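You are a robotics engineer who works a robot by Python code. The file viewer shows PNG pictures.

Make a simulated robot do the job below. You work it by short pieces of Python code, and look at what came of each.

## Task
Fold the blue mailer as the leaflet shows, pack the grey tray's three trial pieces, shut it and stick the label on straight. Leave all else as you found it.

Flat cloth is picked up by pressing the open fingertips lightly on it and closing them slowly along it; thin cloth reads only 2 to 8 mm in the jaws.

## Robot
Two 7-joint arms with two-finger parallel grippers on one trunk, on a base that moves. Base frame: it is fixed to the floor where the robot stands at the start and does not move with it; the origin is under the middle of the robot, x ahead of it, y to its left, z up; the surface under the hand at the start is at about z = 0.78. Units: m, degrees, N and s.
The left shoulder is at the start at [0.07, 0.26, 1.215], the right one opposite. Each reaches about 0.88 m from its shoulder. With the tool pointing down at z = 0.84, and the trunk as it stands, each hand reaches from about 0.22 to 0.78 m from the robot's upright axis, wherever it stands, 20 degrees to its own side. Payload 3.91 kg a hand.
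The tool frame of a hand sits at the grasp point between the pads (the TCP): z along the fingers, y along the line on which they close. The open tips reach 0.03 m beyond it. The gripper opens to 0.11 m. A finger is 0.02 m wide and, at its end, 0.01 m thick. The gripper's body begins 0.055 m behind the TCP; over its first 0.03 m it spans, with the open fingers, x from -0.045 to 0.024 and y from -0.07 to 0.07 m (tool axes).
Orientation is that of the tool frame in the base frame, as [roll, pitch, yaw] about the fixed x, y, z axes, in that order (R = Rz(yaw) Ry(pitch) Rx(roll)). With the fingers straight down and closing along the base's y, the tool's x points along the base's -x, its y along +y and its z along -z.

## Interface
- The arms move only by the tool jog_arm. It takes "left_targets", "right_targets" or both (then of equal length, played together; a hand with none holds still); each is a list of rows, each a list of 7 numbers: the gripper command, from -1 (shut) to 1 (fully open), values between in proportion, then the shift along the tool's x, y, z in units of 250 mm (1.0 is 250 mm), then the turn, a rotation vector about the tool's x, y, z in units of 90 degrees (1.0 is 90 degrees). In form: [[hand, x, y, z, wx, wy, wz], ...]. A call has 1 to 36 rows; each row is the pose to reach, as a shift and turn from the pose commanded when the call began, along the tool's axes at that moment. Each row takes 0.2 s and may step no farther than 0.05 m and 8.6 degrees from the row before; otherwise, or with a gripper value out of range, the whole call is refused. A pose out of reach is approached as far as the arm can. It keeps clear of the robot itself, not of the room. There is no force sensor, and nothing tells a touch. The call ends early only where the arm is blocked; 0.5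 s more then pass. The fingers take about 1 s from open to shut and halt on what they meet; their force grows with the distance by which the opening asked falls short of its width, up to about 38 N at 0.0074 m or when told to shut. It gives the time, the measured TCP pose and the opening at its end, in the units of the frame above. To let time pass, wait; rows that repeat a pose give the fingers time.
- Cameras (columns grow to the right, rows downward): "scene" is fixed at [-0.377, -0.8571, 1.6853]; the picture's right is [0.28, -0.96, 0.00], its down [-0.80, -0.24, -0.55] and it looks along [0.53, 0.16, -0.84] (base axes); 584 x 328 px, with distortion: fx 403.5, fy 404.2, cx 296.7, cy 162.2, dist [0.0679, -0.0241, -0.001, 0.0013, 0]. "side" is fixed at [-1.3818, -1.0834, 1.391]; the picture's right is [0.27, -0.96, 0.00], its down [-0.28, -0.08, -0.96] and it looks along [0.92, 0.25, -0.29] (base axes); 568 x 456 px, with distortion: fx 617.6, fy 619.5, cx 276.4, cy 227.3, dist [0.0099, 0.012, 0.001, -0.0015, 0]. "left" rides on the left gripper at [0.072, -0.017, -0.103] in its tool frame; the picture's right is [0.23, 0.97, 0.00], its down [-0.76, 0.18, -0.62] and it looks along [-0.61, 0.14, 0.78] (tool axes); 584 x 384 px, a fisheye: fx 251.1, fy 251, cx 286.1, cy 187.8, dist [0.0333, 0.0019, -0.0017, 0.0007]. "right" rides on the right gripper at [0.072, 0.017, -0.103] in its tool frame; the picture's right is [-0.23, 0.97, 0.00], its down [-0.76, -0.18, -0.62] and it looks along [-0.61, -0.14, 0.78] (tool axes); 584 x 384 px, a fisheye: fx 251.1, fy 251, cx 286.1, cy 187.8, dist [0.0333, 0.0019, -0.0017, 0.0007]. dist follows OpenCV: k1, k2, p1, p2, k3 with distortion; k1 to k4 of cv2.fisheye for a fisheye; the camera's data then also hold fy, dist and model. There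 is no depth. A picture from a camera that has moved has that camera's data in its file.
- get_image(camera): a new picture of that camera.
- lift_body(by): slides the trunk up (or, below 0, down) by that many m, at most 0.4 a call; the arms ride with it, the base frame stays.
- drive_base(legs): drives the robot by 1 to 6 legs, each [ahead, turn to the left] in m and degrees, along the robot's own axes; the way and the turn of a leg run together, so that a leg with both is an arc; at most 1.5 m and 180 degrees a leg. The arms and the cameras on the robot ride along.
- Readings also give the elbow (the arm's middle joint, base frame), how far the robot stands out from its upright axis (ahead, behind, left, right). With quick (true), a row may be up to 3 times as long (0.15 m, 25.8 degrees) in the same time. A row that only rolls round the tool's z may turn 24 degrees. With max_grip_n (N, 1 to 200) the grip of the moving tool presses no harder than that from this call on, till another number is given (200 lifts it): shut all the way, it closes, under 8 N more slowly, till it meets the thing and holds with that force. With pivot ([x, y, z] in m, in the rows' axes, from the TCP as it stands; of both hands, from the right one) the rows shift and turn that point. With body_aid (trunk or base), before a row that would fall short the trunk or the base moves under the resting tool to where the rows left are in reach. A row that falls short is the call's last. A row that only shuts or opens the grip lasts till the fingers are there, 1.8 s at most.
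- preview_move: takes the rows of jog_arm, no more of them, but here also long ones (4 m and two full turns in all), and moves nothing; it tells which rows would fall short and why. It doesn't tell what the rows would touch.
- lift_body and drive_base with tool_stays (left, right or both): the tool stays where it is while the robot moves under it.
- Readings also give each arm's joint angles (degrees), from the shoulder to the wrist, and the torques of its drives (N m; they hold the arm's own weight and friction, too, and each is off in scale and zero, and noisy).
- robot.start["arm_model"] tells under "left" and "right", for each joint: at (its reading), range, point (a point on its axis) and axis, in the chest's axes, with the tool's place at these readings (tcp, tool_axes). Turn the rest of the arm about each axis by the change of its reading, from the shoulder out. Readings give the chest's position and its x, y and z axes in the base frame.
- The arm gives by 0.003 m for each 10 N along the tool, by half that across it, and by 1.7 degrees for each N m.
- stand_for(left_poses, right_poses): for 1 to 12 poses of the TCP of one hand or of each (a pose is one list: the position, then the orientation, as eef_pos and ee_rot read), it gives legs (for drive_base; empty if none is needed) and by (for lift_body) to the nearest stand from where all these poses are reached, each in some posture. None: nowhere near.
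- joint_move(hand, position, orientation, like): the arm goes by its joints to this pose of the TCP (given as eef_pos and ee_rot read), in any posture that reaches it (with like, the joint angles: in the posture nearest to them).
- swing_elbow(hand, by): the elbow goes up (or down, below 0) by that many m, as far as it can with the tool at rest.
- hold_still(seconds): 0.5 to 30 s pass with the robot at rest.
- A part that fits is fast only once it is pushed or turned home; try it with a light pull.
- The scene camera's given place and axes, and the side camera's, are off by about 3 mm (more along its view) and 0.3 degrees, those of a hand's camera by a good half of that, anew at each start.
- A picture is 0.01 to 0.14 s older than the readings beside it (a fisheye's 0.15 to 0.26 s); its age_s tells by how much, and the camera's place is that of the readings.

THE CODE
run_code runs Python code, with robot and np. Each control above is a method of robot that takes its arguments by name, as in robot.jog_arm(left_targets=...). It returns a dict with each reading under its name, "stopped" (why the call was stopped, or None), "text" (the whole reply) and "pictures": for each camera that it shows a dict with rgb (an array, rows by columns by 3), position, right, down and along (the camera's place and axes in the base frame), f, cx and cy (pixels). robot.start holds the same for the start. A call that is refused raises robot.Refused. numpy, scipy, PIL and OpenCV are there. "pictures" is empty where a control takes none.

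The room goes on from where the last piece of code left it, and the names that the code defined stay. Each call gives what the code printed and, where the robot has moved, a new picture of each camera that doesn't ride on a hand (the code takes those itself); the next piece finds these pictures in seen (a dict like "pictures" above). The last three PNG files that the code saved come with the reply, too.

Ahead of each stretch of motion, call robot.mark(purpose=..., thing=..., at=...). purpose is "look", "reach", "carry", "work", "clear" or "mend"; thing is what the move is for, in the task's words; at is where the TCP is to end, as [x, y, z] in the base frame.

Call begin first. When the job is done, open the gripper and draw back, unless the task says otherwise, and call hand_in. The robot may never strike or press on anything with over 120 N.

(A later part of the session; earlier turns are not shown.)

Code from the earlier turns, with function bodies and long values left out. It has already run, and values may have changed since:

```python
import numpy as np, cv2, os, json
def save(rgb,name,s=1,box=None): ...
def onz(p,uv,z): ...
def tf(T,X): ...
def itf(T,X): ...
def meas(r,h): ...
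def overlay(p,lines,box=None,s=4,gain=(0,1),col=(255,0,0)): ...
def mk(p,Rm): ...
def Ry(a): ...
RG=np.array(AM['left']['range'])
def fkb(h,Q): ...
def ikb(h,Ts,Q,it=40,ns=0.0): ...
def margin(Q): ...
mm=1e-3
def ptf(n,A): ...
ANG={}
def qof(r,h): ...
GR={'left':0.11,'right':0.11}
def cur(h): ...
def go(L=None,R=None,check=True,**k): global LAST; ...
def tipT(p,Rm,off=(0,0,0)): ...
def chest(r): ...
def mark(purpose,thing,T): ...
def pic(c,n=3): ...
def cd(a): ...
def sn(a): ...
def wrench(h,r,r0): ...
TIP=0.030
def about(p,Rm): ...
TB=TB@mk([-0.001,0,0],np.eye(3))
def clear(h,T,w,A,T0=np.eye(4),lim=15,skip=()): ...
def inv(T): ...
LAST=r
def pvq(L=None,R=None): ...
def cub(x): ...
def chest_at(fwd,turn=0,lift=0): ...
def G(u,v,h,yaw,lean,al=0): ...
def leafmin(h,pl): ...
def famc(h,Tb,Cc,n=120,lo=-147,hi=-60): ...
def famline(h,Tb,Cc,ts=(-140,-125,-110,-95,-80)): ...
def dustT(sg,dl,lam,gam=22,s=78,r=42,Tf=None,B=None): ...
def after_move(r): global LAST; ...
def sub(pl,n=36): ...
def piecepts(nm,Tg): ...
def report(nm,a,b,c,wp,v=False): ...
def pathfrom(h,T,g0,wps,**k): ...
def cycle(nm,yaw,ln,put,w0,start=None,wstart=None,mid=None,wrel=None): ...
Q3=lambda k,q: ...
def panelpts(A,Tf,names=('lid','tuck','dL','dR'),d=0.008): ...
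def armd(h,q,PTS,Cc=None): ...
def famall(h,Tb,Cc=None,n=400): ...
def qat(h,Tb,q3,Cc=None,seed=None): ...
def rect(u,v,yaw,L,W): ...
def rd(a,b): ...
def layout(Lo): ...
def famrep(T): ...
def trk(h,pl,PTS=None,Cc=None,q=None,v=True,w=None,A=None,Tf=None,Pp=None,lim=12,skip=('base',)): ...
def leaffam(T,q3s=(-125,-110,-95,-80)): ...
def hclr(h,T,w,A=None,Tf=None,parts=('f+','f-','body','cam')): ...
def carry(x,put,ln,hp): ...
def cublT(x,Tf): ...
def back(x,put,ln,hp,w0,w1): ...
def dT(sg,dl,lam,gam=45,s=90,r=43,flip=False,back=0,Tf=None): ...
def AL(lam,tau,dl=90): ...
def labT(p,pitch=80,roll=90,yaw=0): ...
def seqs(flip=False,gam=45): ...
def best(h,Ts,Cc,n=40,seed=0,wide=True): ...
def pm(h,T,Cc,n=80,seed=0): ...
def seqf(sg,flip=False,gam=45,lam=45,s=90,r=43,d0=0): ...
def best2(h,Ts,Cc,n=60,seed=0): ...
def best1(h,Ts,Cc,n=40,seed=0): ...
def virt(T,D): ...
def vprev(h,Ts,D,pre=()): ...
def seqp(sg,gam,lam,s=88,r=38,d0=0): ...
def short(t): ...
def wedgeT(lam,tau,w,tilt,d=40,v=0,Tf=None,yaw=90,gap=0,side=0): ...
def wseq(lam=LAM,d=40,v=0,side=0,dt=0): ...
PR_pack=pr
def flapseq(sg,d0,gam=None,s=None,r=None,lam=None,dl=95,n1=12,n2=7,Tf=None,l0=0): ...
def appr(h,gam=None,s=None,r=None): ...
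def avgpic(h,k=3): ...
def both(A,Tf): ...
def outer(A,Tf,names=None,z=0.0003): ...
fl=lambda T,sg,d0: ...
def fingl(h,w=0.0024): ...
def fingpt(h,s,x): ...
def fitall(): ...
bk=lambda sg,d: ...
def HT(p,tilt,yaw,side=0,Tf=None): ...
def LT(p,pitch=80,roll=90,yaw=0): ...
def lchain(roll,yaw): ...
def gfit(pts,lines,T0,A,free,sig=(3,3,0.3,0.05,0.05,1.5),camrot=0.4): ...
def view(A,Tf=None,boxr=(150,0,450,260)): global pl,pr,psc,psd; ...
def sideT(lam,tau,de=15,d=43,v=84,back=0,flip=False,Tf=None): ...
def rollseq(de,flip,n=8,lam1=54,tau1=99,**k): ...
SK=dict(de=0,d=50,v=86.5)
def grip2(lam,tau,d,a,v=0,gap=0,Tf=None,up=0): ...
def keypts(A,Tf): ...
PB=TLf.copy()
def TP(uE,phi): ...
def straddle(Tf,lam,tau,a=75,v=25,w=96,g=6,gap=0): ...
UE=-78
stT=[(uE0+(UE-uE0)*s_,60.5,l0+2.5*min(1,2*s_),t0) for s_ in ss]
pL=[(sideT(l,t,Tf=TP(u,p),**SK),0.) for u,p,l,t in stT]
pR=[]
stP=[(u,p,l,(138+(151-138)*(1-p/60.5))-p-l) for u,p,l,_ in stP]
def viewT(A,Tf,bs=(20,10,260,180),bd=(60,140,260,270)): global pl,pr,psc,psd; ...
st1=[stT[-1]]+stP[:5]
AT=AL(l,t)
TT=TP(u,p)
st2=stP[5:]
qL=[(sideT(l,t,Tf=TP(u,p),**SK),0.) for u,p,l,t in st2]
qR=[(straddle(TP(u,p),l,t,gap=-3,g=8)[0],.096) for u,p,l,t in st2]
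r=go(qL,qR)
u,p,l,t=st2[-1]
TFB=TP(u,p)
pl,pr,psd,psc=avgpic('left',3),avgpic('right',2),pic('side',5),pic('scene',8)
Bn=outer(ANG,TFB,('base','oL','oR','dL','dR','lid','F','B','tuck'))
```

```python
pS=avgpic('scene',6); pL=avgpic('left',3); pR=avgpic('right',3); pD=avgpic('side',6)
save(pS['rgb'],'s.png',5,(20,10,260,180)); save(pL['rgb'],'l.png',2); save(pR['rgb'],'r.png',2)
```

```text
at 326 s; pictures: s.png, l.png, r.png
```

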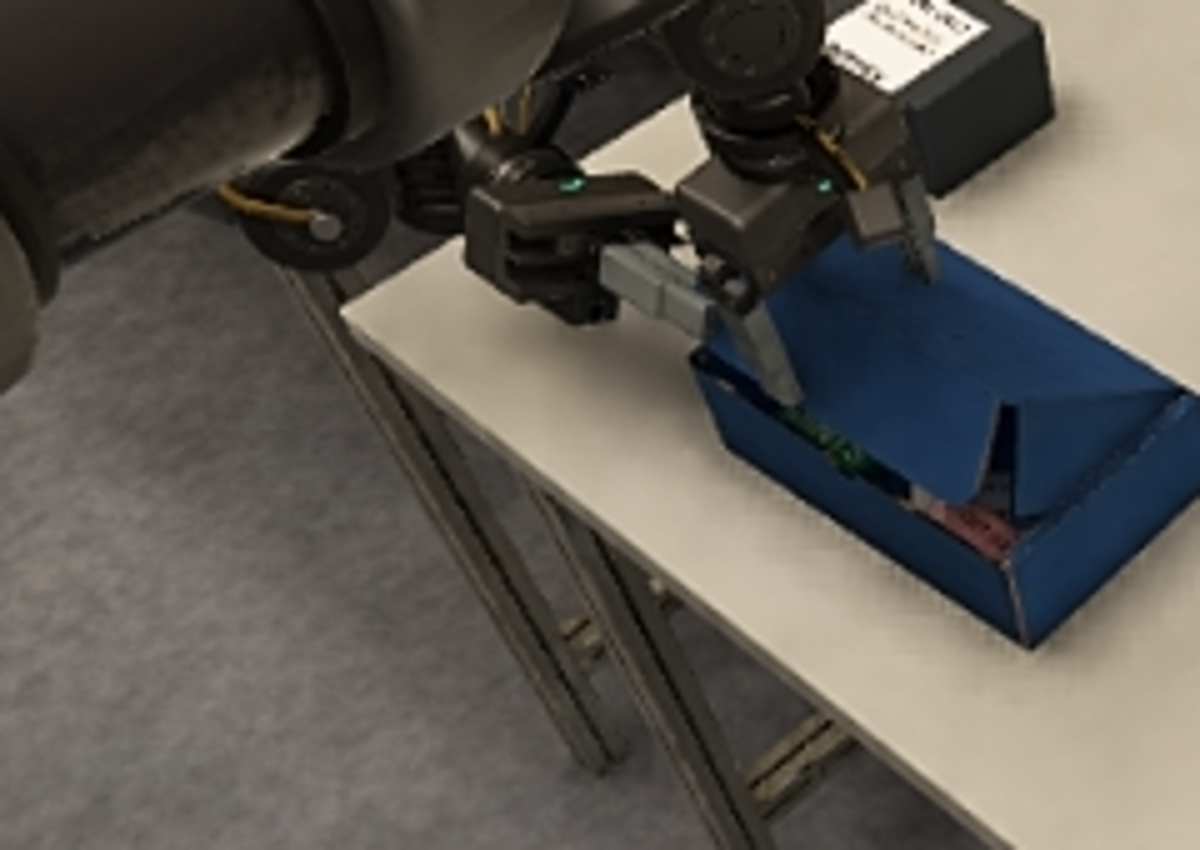

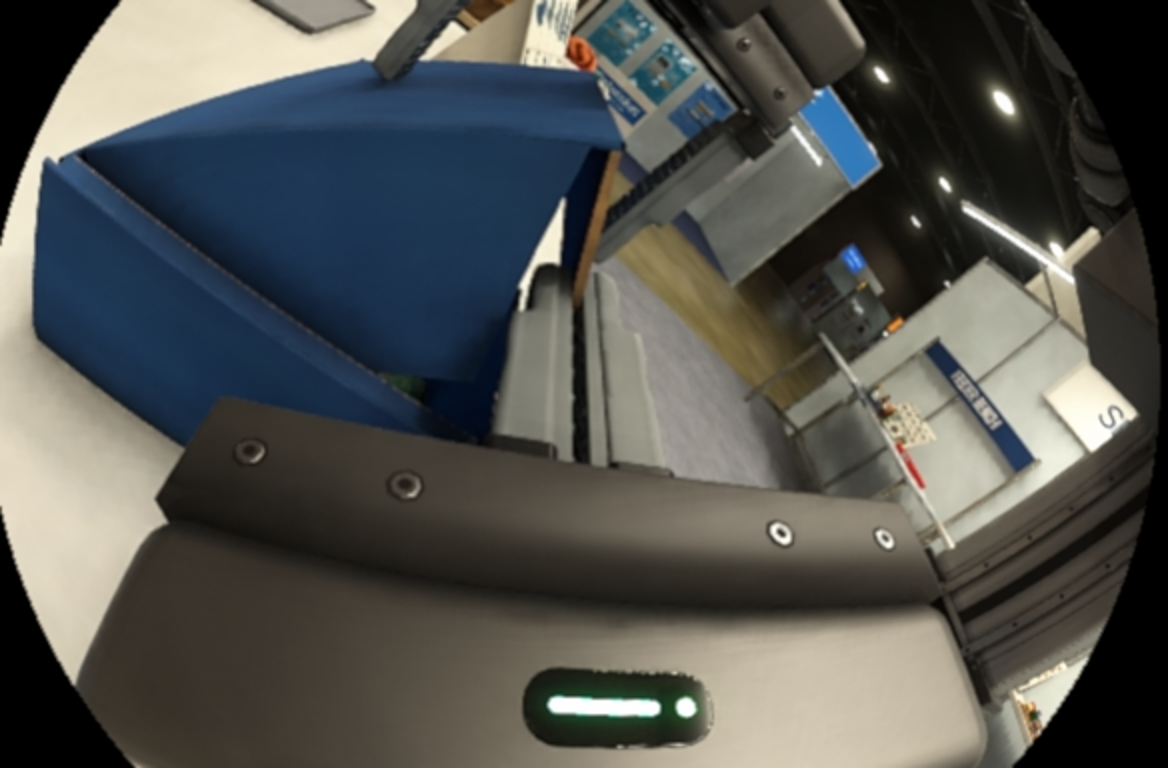

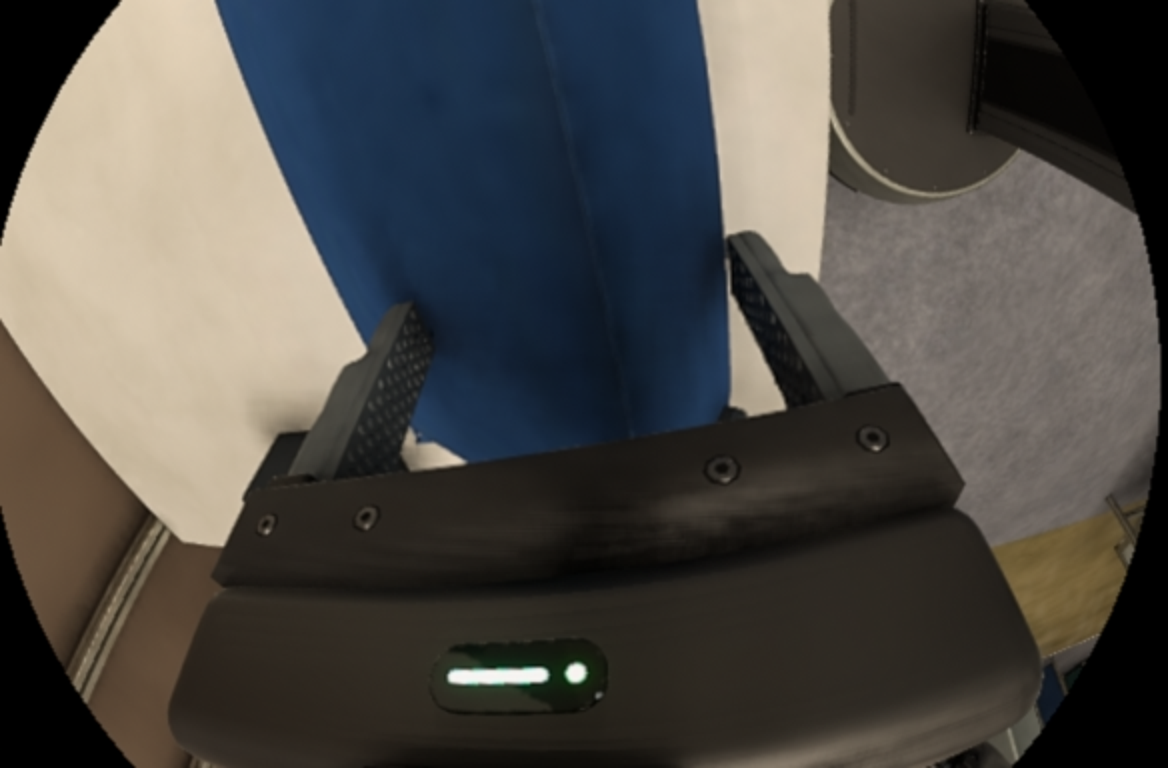

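```python
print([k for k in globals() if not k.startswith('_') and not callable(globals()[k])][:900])
pS=avgpic('scene',16)
im=overlay(pS,[],(150,70,245,145),14,(0,2.2)); save(im,'a.png')
Bn=outer(ANG,TFB,('base','F','oR','oL','tuck','lid'))
save(overlay(pS,Bn,(150,70,245,145),14,(0,2.2)),'b.png')
save(overlay(pL,[],(150,150,290,240),9,(0,2.5)),'c.png')
```

```text
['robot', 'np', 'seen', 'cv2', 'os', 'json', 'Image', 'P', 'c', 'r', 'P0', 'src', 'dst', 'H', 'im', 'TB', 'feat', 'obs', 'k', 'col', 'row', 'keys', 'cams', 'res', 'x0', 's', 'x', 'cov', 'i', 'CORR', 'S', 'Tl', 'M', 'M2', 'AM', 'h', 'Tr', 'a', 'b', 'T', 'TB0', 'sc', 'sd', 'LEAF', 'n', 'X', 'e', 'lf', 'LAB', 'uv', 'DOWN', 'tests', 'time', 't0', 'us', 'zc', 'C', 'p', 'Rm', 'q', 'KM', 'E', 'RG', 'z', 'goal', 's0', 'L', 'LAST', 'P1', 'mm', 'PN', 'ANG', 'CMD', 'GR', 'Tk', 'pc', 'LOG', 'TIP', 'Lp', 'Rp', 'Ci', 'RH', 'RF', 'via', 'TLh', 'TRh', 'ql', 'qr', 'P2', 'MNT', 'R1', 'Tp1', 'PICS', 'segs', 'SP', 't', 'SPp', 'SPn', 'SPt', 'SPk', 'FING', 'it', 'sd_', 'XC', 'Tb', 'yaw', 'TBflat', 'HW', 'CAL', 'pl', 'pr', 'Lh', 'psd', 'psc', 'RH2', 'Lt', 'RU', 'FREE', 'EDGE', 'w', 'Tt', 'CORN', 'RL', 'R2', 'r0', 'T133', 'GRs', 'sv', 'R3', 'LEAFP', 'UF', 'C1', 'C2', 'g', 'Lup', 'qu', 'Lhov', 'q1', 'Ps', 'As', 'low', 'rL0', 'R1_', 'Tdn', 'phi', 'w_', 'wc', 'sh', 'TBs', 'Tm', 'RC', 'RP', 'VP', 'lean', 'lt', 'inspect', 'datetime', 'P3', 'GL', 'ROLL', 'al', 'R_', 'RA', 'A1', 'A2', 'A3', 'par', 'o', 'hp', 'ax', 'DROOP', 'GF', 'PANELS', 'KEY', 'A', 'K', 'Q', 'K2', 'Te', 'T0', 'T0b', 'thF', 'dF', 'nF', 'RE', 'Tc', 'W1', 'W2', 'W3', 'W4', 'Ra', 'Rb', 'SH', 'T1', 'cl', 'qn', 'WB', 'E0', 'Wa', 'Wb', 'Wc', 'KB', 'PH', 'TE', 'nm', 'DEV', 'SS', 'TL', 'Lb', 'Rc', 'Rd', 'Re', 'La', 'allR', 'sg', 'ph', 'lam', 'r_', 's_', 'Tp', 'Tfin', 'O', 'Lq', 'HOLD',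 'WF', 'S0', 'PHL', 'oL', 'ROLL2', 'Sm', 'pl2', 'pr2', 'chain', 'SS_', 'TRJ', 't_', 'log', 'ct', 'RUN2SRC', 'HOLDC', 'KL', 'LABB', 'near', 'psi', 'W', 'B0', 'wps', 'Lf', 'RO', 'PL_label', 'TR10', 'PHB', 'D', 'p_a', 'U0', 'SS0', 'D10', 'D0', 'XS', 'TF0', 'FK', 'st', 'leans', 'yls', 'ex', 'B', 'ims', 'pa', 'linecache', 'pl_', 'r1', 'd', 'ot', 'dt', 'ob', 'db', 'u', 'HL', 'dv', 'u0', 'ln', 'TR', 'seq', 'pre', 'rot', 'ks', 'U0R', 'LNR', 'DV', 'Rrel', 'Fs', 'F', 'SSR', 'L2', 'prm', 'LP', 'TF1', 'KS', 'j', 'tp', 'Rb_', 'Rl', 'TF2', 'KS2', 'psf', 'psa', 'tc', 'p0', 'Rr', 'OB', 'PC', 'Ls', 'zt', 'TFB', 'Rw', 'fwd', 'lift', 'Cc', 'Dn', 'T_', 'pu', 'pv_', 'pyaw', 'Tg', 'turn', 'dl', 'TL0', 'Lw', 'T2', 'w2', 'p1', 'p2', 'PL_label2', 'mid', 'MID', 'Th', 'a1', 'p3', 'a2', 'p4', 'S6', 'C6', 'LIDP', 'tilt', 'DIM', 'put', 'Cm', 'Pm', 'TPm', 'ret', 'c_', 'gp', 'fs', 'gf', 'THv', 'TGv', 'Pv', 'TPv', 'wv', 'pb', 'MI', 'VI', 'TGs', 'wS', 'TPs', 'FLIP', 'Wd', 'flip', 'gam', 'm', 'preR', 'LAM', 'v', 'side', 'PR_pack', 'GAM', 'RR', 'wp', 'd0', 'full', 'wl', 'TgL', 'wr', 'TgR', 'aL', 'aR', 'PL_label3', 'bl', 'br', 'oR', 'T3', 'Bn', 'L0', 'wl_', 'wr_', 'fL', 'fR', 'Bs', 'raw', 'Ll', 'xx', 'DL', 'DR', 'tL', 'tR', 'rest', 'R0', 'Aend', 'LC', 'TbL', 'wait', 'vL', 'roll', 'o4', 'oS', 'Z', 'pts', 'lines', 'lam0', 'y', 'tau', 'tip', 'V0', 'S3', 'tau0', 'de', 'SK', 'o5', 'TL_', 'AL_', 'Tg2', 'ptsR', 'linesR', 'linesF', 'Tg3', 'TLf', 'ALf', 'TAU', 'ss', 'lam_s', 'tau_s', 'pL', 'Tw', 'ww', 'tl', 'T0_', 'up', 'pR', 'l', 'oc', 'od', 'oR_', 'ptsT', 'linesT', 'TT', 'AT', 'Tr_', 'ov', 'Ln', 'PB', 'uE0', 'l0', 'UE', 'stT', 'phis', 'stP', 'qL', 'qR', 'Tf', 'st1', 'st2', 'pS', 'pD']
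at 326 s; pictures: a.png, b.png, c.png
```

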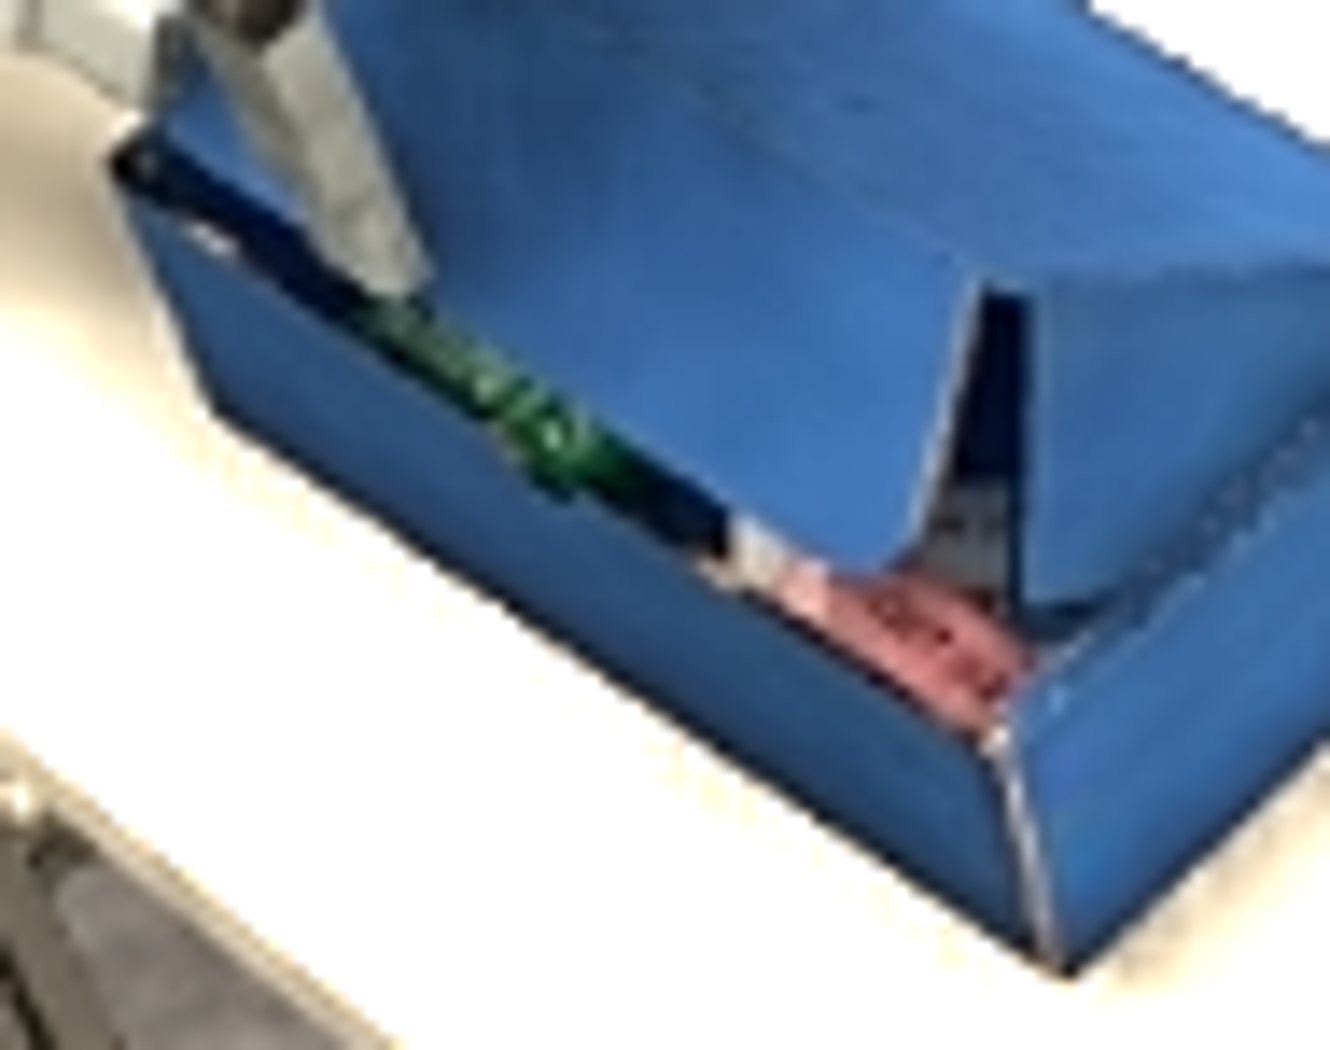

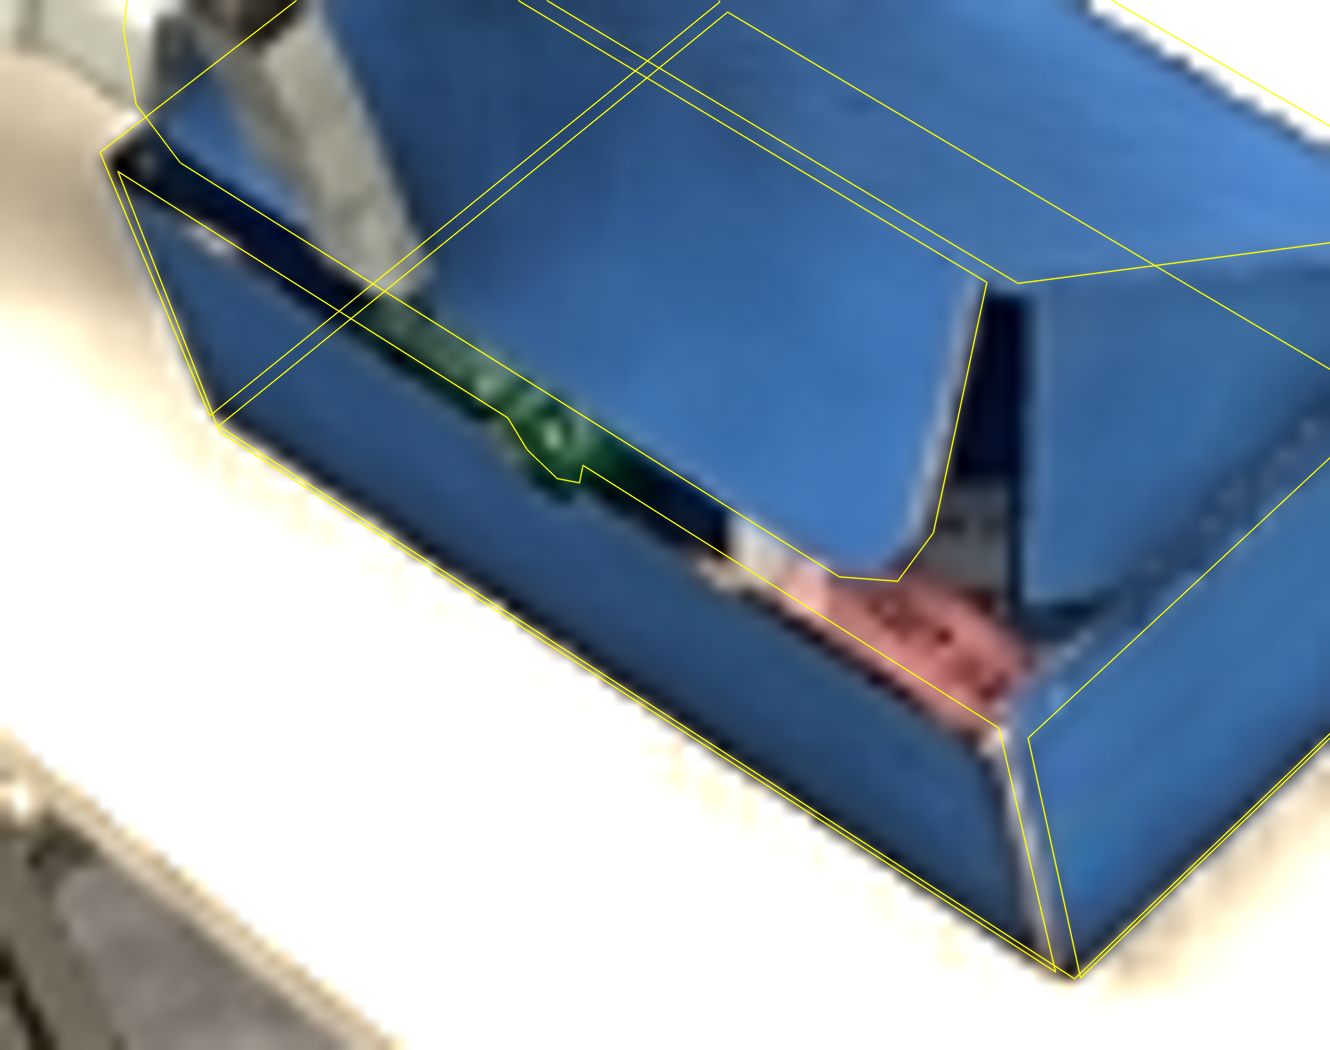

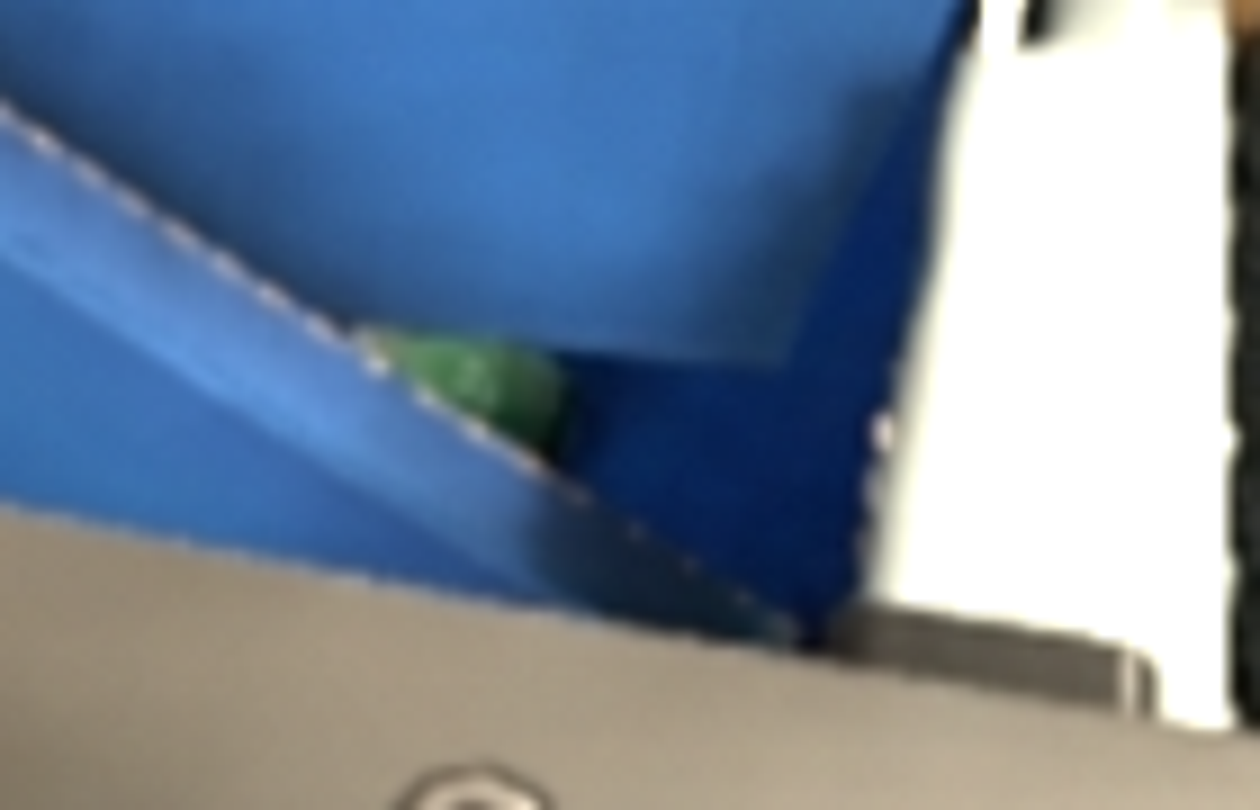

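```python
save(overlay(PR_pack,[],None,2.2,(0,1.4)),'a.png')
Tb_=TB@TFB
def px(x,y,box=(150,70),s=14): return np.array([(x+.5)/s-.5+box[0],(y+.5)/s-.5+box[1]])
def inb(p,uv,h):
    X=onz(p,uv,0.78+h*mm); return (itf(Tb_,X[None])[0]*1e3).round(1)
for nm,xy in [('wall top a',(800,625)),('wall top b',(700,565)),('wall top c',(990,745)),('soap far r',(1030,660)),('soap far l',(905,570)),('soap near',(900,680)),('soap left',(780,585)),('white left',(728,520)),('white left2',(728,560)),('vit far',(975,482)),('mints l',(365,305)),('mints r',(635,470)),('mints notch',(560,490))]:
    print(nm,[list(inb(pS,px(*xy),h)) for h in (16,31,50,77)])
print(itf(Tb_,pS['position'][None])*1e3)
```

```text
wall top a [[np.float64(-50.8), np.float64(-25.8), np.float64(16.1)], [np.float64(-58.4), np.float64(-36.7), np.float64(31.1)], [np.float64(-67.9), np.float64(-50.5), np.float64(50.1)], [np.float64(-81.5), np.float64(-70.1), np.float64(77.2)]]
wall top b [[np.float64(-51.4), np.float64(1.3), np.float64(16.1)], [np.float64(-59.0), np.float64(-10.1), np.float64(31.1)], [np.float64(-68.5), np.float64(-24.5), np.float64(50.1)], [np.float64(-82.1), np.float64(-44.9), np.float64(77.1)]]
wall top c [[np.float64(-50.8), np.float64(-77.4), np.float64(16.1)], [np.float64(-58.3), np.float64(-87.5), np.float64(31.1)], [np.float64(-67.9), np.float64(-100.1), np.float64(50.1)], [np.float64(-81.5), np.float64(-118.2), np.float64(77.2)]]
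soap far r [[np.float64(-29.7), np.float64(-69.0), np.float64(16.1)], [np.float64(-37.6), np.float64(-79.2), np.float64(31.1)], [np.float64(-47.6), np.float64(-92.1), np.float64(50.1)], [np.float64(-61.8), np.float64(-110.4), np.float64(77.1)]]
soap far l [[np.float64(-27.3), np.float64(-32.8), np.float64(16.1)], [np.float64(-35.3), np.float64(-43.6), np.float64(31.1)], [np.float64(-45.4), np.float64(-57.2), np.float64(50.1)], [np.float64(-59.7), np.float64(-76.6), np.float64(77.1)]]
soap near [[np.float64(-49.2), np.float64(-51.7), np.float64(16.1)], [np.float64(-56.8), np.float64(-62.2), np.float64(31.1)], [np.float64(-66.4), np.float64(-75.4), np.float64(50.1)], [np.float64(-80.1), np.float64(-94.2), np.float64(77.2)]]
soap left [[np.float64(-45.5), np.float64(-15.3), np.float64(16.1)], [np.float64(-53.2), np.float64(-26.4), np.float64(31.1)], [np.float64(-62.9), np.float64(-40.4), np.float64(50.1)], [np.float64(-76.6), np.float64(-60.3), np.float64(77.1)]]
white left [[np.float64(-39.3), np.float64(5.1), np.float64(16.1)], [np.float64(-47.0), np.float64(-6.3), np.float64(31.1)], [np.float64(-56.8), np.float64(-20.8), np.float64(50.1)], [np.float64(-70.8), np.float64(-41.3), np.float64(77.1)]]
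white left2 [[np.float64(-47.1), np.float64(-2.3), np.float64(16.1)], [np.float64(-54.7), np.float64(-13.6), np.float64(31.1)], [np.float64(-64.3), np.float64(-27.9), np.float64(50.1)], [np.float64(-78.0), np.float64(-48.2), np.float64(77.1)]]
vit far [[np.float64(-1.2), np.float64(-28.2), np.float64(16.0)], [np.float64(-9.6), np.float64(-39.0), np.float64(31.0)], [np.float64(-20.2), np.float64(-52.7), np.float64(50.1)], [np.float64(-35.3), np.float64(-72.3), np.float64(77.1)]]
mints l [[np.float64(-41.9), np.float64(106.6), np.float64(16.0)], [np.float64(-49.6), np.float64(93.4), np.float64(31.0)], [np.float64(-59.4), np.float64(76.8), np.float64(50.1)], [np.float64(-73.3), np.float64(53.2), np.float64(77.1)]]
mints r [[np.float64(-40.9), np.float64(29.7), np.float64(16.1)], [np.float64(-48.7), np.float64(17.9), np.float64(31.1)], [np.float64(-58.4), np.float64(2.9), np.float64(50.1)], [np.float64(-72.3), np.float64(-18.4), np.float64(77.1)]]
mints notch [[np.float64(-54.1), np.float64(38.1), np.float64(16.1)], [np.float64(-61.6), np.float64(26.1), np.float64(31.1)], [np.float64(-71.1), np.float64(10.9), np.float64(50.1)], [np.float64(-84.6), np.float64(-10.6), np.float64(77.1)]]
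[[-498.41411338 -670.78759759  905.56541127]]
at 326 s; pictures: a.png
```

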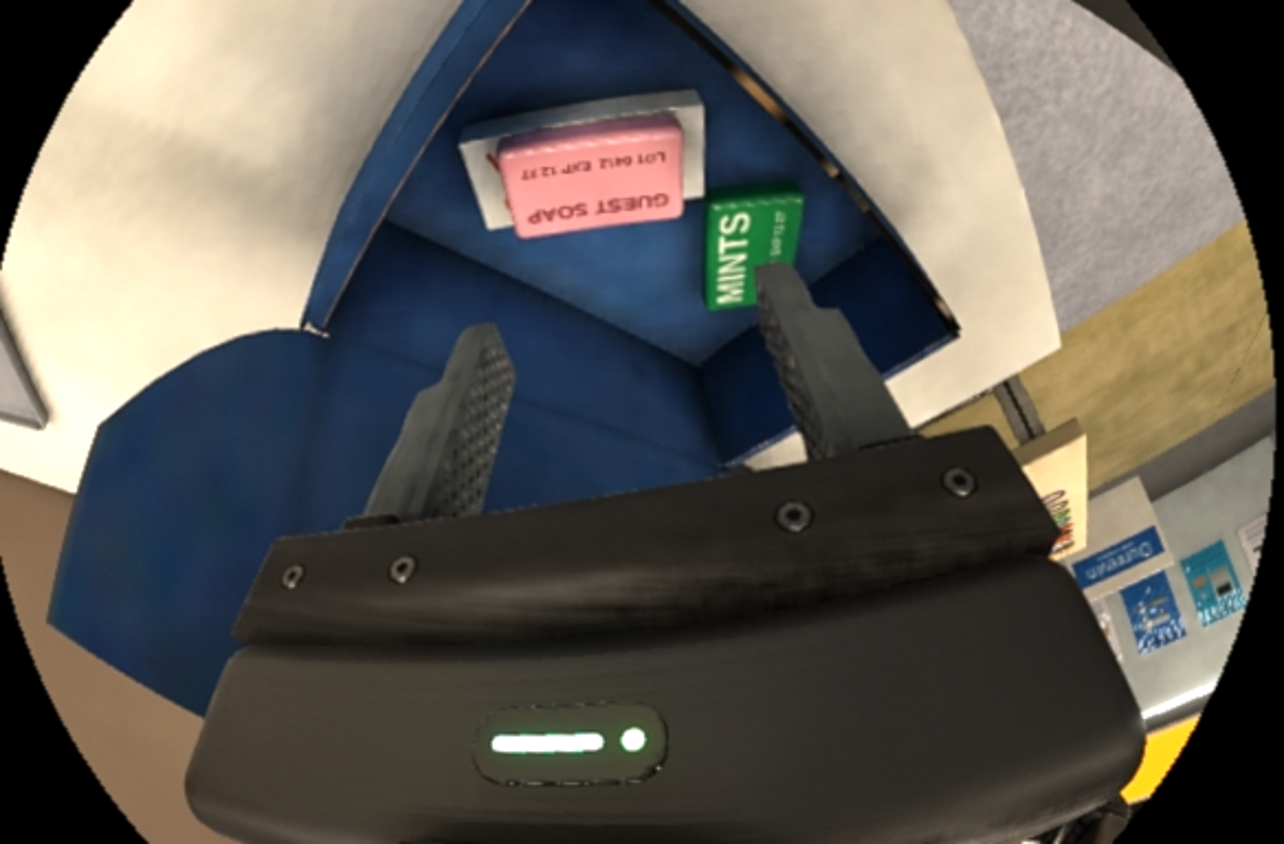

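```python
print(PB, itf(chest(LAST),np.array([LAST['left_elbow']])))
print(itf(TB,tf(chest(LAST),fkb('left',qof(LAST,'left')[None])[2][0]))*1e3)
print(itf(TB,tf(chest(LAST),fkb('right',qof(LAST,'right')[None])[2][0]))*1e3)
print(RG)
```

```text
[[ 9.97209196e-01 -7.46432450e-02 -1.48507057e-03  8.55575672e-03]
 [ 7.46425845e-02  9.97210228e-01 -4.95424058e-04  2.19373683e-02]
 [ 1.51790762e-03  3.83191921e-04  9.99998775e-01  0.00000000e+00]
 [ 0.00000000e+00  0.00000000e+00  0.00000000e+00  1.00000000e+00]] [[ 0.30639569  0.32640391 -0.29143757]]
[[-535.92543588  218.06817364  611.32166129]
 [-536.1869917   290.46769696  611.29694087]
 [-465.5053325   320.21876309  527.58775908]
 [-299.41053368  360.3264506   322.84474648]
 [-159.20081341  342.84379135  136.09900766]
 [ -86.00952449  322.58743049  120.74175951]
 [ -81.94669831  267.7378267   120.62172765]]
[[-534.45703334 -157.52894615  611.45359215]
 [-534.25045019 -229.82871958  611.46284076]
 [-426.25009662 -202.33629175  589.93425419]
 [-183.71707769 -113.30469457  523.73516482]
 [ -54.65651697   48.19414875  413.69614778]
 [ -38.33944414   43.42458436  338.08388429]
 [ -35.15708378   43.60582412  283.17632803]]
[[ -66.  170.]
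 [ -23.  147.]
 [-147.  147.]
 [   2.  144.]
 [ -84.   84.]
 [-115.  115.]
 [-172.  172.]]
at 326 s; pictures: none, as the robot has not moved
```

```python
def wallT(Tf,v=70,dep=8,be=32,back=0,out=0):
    z=np.array([0,-cd(be),-sn(be)]); x=np.array([0,-sn(be),cd(be)])
    return Tf@tipT([-77.3-out,v,77.7-dep],np.c_[x,np.cross(z,x),z])@mk([0,0,-back*mm],np.eye(3))
def TK(phi,s=0,T0=None):
    T0=TFB if T0 is None else T0
    return T0@mk([-s*mm,0,0],np.eye(3))@about([78,0,0.3],Ry(phi))
print((TK(45)@np.array([-.078,0,.078,1]))*1e3)
Arest=AL(42,50)
for be,v_ in((32,70),(25,62),(38,76)):
    print(be,v_,clear('left',wallT(TFB,v_,8,be),0.003,Arest,TFB,lim=25,skip=('F',)),'|',clear('left',wallT(TFB,v_,8,be),0.024,Arest,TFB,lim=25,skip=('F',)))
for lift in(0,-0.1,-0.2):
  for fwd in (0,0.08):
    Cc,D=chest_at(fwd,0,lift)
    for sl in(0,60):
        Ts=[wallT(TK(p,sl*min(p/25,1))) for p in np.linspace(0,45,7)]
        Ci=inv(Cc)@TB; q=qof(LAST,'left'); o=[]
        for T in Ts:
            Q,e=ikb('left',(Ci@T)[None],q[None],40,0.03); q=Q[0]; o.append((round(e[0]*1e3),round(margin(q))))
        print(lift,fwd,sl,o,q.round(0))
```

```text
[  30.88027528   23.54477632  165.58500751 1000.        ]
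32 70 f+/eFL:10.4 f+/oL:10 f+/sL:7.8 f+/iL:8.3 f-/eFL:10 f-/oL:9.7 f-/sL:5.2 f-/iL:6 f-/dL:14.6 body/dL:17.1 cam/lid:23.8 cam/tuck:23.9 | f+/eFL:16.8 f+/oL:16.1 f+/sL:17.1 f+/iL:17.4 f-/eFL:10.8 f-/oL:9.7 f-/sL:5.2 f-/iL:6 f-/dL:7.4 body/dL:17.1 cam/lid:23.8 cam/tuck:23.9
25 62 f+/eFL:8.6 f+/oL:7.7 f+/sL:6.8 f+/iL:7 f-/eFL:8.1 f-/oL:7.3 f-/sL:3.5 f-/iL:4 f-/dL:17.4 body/dL:16.6 | f+/eFL:15.7 f+/oL:14.7 f+/sL:16.7 f+/iL:16.8 f-/eFL:8.8 f-/oL:7.3 f-/sL:3.5 f-/iL:4 f-/dL:9.9 body/dL:16.6
38 76 f+/eFL:11 f+/oL:11.2 f+/sL:8.5 f+/iL:8.6 f-/eFL:10.6 f-/oL:11 f-/sL:6.3 f-/iL:6.3 f-/dL:12.5 body/dL:16 cam/lid:21.3 cam/tuck:20.5 | f+/eFL:17.1 f+/oL:16.9 f+/sL:17.5 f+/iL:17.5 f-/eFL:11.3 f-/oL:11 f-/sL:6.3 f-/iL:6.3 f-/dL:5.6 body/dL:16 cam/lid:21.3 cam/tuck:20.5
0 0 0 [(0, 10), (0, 19), (0, 25), (0, 29), (0, 31), (17, 21), (38, 29)] [  66.   12. -118.   31.   -0.   77.  -76.]
0 0 60 [(0, 10), (0, 19), (0, 25), (0, 30), (0, 33), (0, 35), (0, 30)] [  65.   11. -114.   32.  -19.   74.  -94.]
0 0.08 0 [(0, 12), (0, 21), (0, 28), (0, 32), (0, 36), (0, 37), (0, 36)] [  65.   16. -111.   43.  -24.   67.  -98.]
0 0.08 60 [(0, 12), (0, 21), (0, 28), (0, 33), (0, 37), (0, 40), (0, 41)] [  63.   26. -106.   65.  -25.   52.  -98.]
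-0.1 0 0 [(0, 11), (0, 21), (0, 28), (0, 32), (0, 35), (0, 35), (0, 25)] [  74.    9. -116.   27.  -19.   82.  -86.]
-0.1 0 60 [(0, 11), (0, 21), (0, 28), (0, 33), (0, 37), (0, 39), (0, 40)] [  75.   23. -107.   58.  -26.   62.  -90.]
-0.1 0.08 0 [(0, 12), (0, 23), (0, 30), (0, 35), (0, 39), (0, 41), (0, 42)] [  74.   26. -105.   65.  -28.   57.  -91.]
-0.1 0.08 60 [(0, 12), (0, 22), (0, 29), (0, 35), (0, 39), (0, 42), (0, 45)] [  72.   34. -102.   83.  -27.   46.  -89.]
-0.2 0 0 [(0, 12), (0, 22), (0, 29), (0, 34), (0, 37), (0, 39), (0, 37)] [  85.   19. -110.   48.  -27.   73.  -83.]
-0.2 0 60 [(0, 12), (0, 22), (0, 29), (0, 35), (0, 39), (0, 42), (0, 43)] [  84.   29. -104.   72.  -27.   58.  -81.]
-0.2 0.08 0 [(0, 13), (0, 23), (0, 31), (0, 36), (0, 40), (0, 43), (0, 45)] [  83.   32. -102.   78.  -28.   54.  -81.]
-0.2 0.08 60 [(0, 13), (0, 23), (0, 30), (0, 31), (0, 36), (0, 42), (0, 46)] [  81.   38. -101.   94.  -26.   44.  -77.]
at 326 s; pictures: none, as the robot has not moved
```

```python
TLm=inv(TB)@meas(LAST,'left'); TRm=inv(TB)@meas(LAST,'right')
def tipsR(T,w): return tf(T,np.array([[0,w/2,TIP],[0,-w/2,TIP],[0,w/2+.0095,TIP],[0,-w/2-.0095,TIP]]))
tp_=tipsR(TRm,0.0958)
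print('R tips box',(itf(TFB,tp_)*1e3).round(1))
A=AL(55,96)
Ttk=TLm@inv(sideT(55,96,Tf=TFB,**SK))@TFB@ptf('tuck',A)
print('in tuck frame (by L)',(itf(Ttk,tp_)*1e3-[299.5,0,0]).round(1))
print('in lid frame',(itf(TFB@ptf('lid',A),tp_)*1e3-[299.5,0,0]).round(1))
print('tuck fold, tip by L',(itf(TFB,tf(Ttk,np.array([[299.5,25,0.3],[369,25,0.3]])*mm))*1e3).round(1))
print(TRm[:3,:3].round(2))
viewT(AL(55,96),TFB)
```

```text
R tips box [[-80.1  25.4 114.5]
 [ 15.5  25.4 119.9]
 [-89.6  25.4 114. ]
 [ 25.   25.4 120.4]]
in tuck frame (by L) [[ 57.4  24.6  -3.9]
 [  5.5  24.7  76.6]
 [ 62.5  24.6 -11.9]
 [  0.3  24.7  84.6]]
in lid frame [[  0.6  25.4  60.7]
 [-74.7  25.4   1.4]
 [  8.1  25.4  66.6]
 [-82.1  25.4  -4.4]]
tuck fold, tip by L [[-48.1  25.7 162.3]
 [-82.4  25.8 101.9]]
[[ 0.07 -1.    0.06]
 [-1.   -0.07  0.  ]
 [ 0.   -0.06 -1.  ]]
at 326 s; pictures: a.png, b.png, c.png
```

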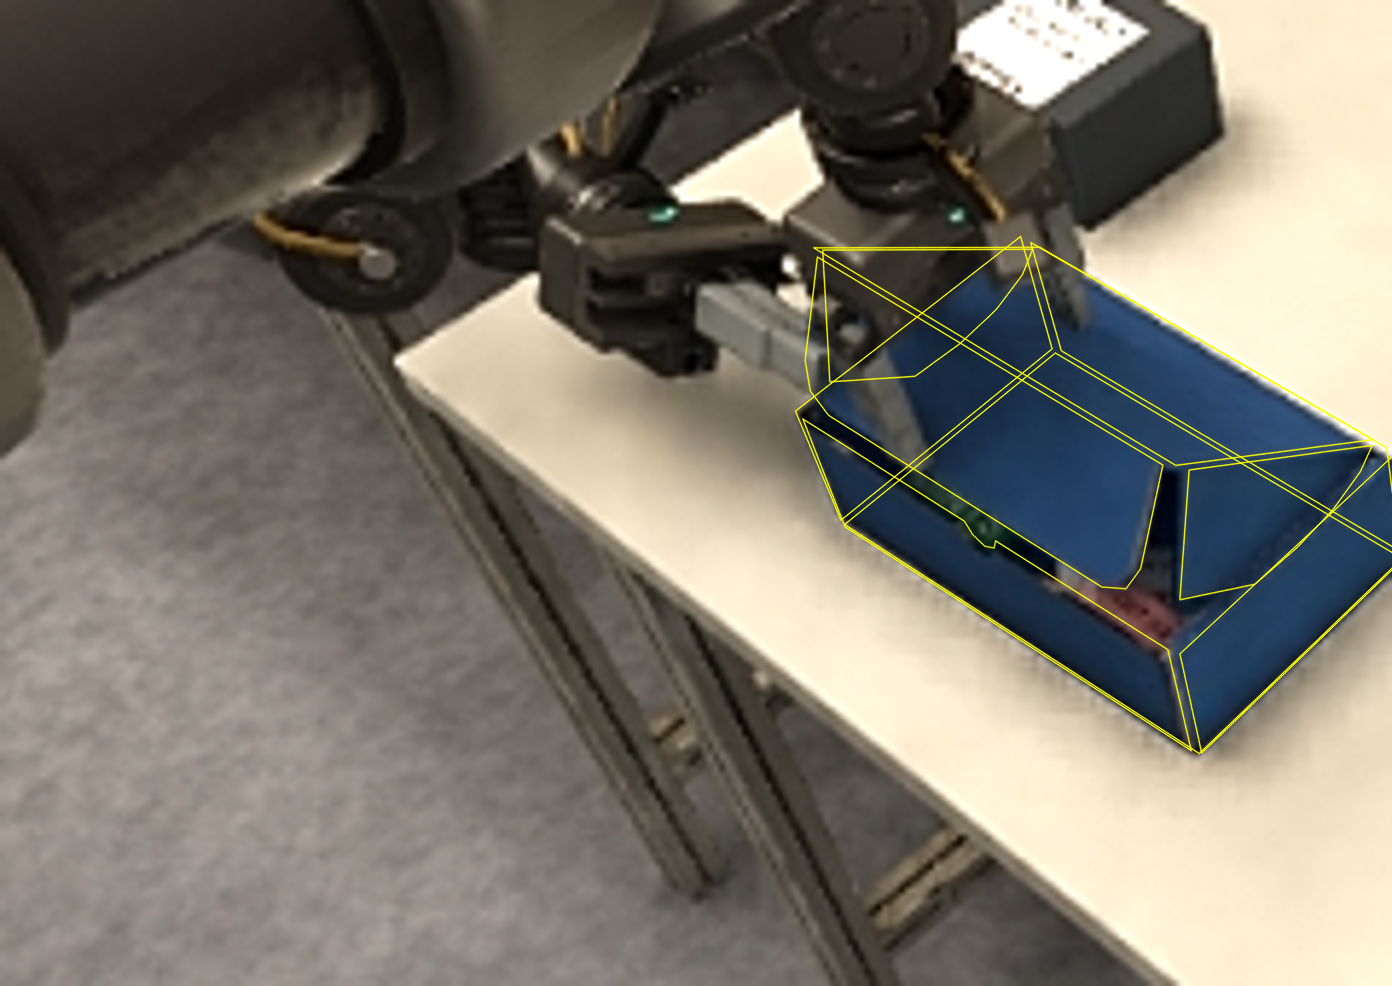

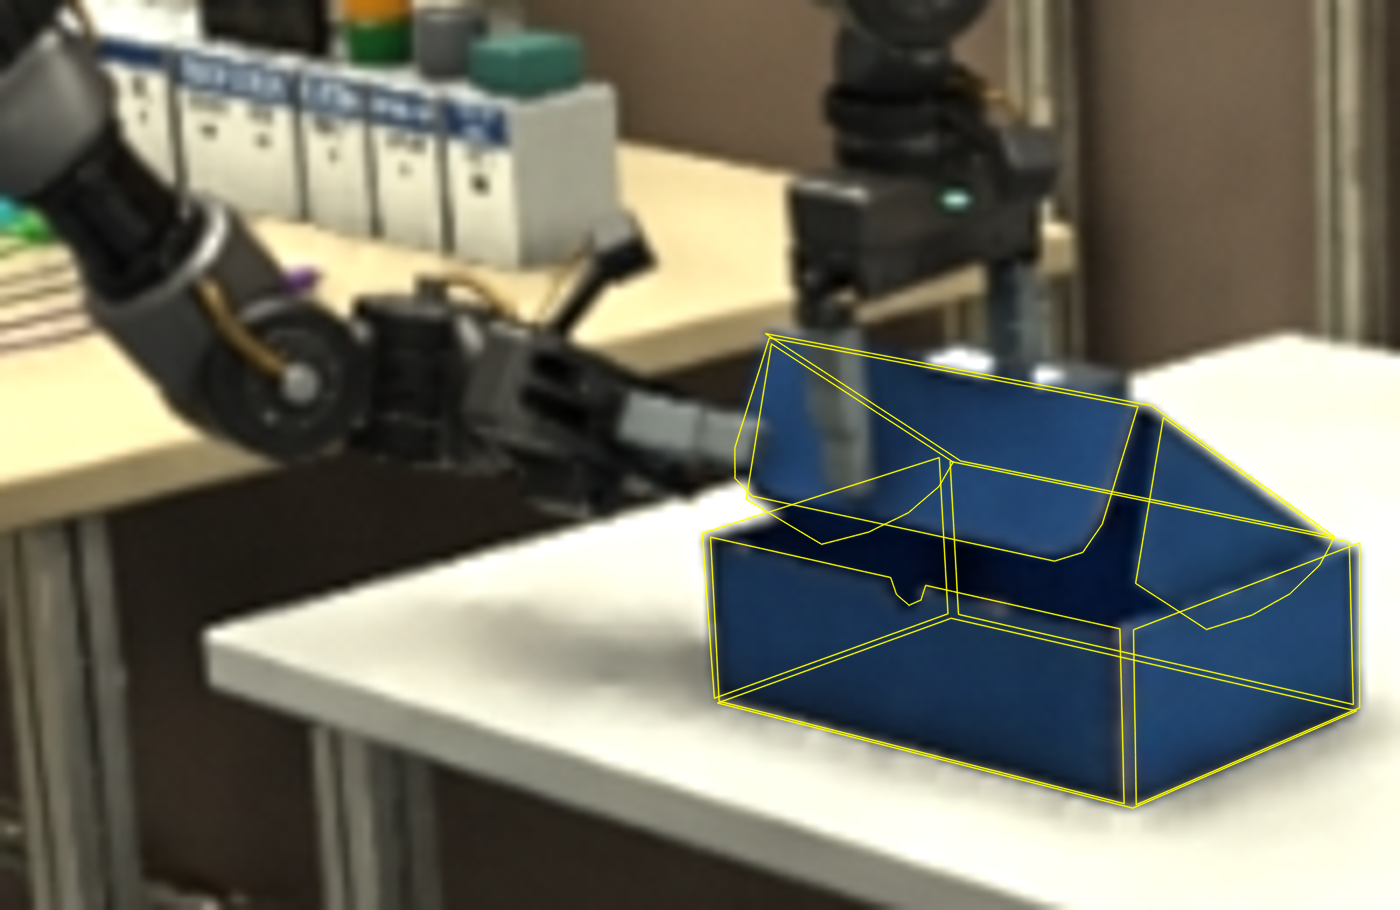

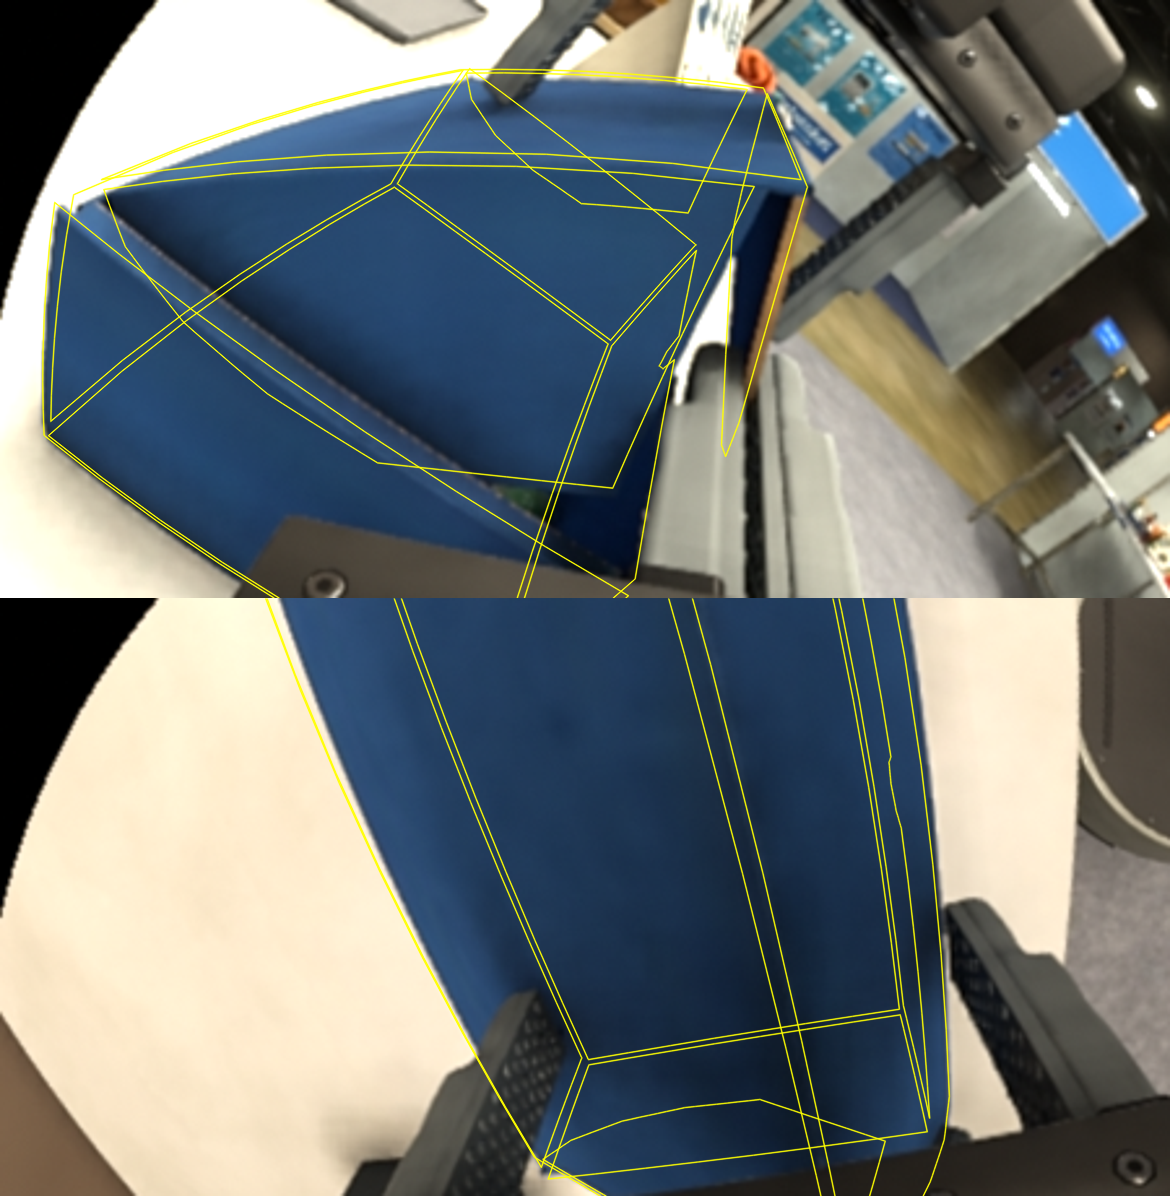

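```python
TR0=cur('right'); TL0=cur('left')
print(GR, TR0[:3,:3].round(2))
yR=TR0[:3,1]
TR1=TR0.copy(); TR1[:3,3]+= -yR*0.00275   # y points to the robot: the far finger stays
print('shift',(TR1[:3,3]-TR0[:3,3])*1e3)
TLo=TL0@mk([0,0.0015,0],np.eye(3))
Rp=[(TR1,0.0905)]*3
Lp=[(TL0,GR['left'])]*3+[(TLo,0.008)]*4+pathfrom('left',TLo,0.008,[(TLo@mk([0,0,-0.022],np.eye(3)),0.008,0.011),(TLo@mk([0,0,-0.045],np.eye(3)),0.014,0.02)])
print(len(Lp),pvq(Lp,Rp))
r0=LAST
mark('mend','tuck of the blue mailer',Lp[-1][0])
r=go(Lp,Rp)
print(wrench('right',r,r0))
viewT(AL(55,96),TFB)
```

```text
{'left': 0.0, 'right': 0.096} [[ 0.07 -1.    0.05]
 [-1.   -0.07  0.  ]
 [-0.   -0.05 -1.  ]]
shift [2.738241   0.20490529 0.15016675]
12 every row is in reach
preview: every row is in reach
t 328.7 stopped None chest z 1.3912
  left cmd [-75.7 177.5 119.4] err [-0.   0.1  0.7] rot [0.1 0.1 0.2] w 0.0133 q [ 39.  19. -96.  27.  41.  76. -74.]
  right cmd [-25.5  44.4 145.7] err [-0.1  0.7  1.2] rot [ 0.1 -0.2 -0.1] w 0.091 q [  79.  -14. -124.   45.  -58.   10.   63.]
(array([ 7.1,  4.7, -0.7]), array([-1.56,  1.33, -0.05]))
at 329 s; pictures: scene, side, a.png, b.png, c.png
```

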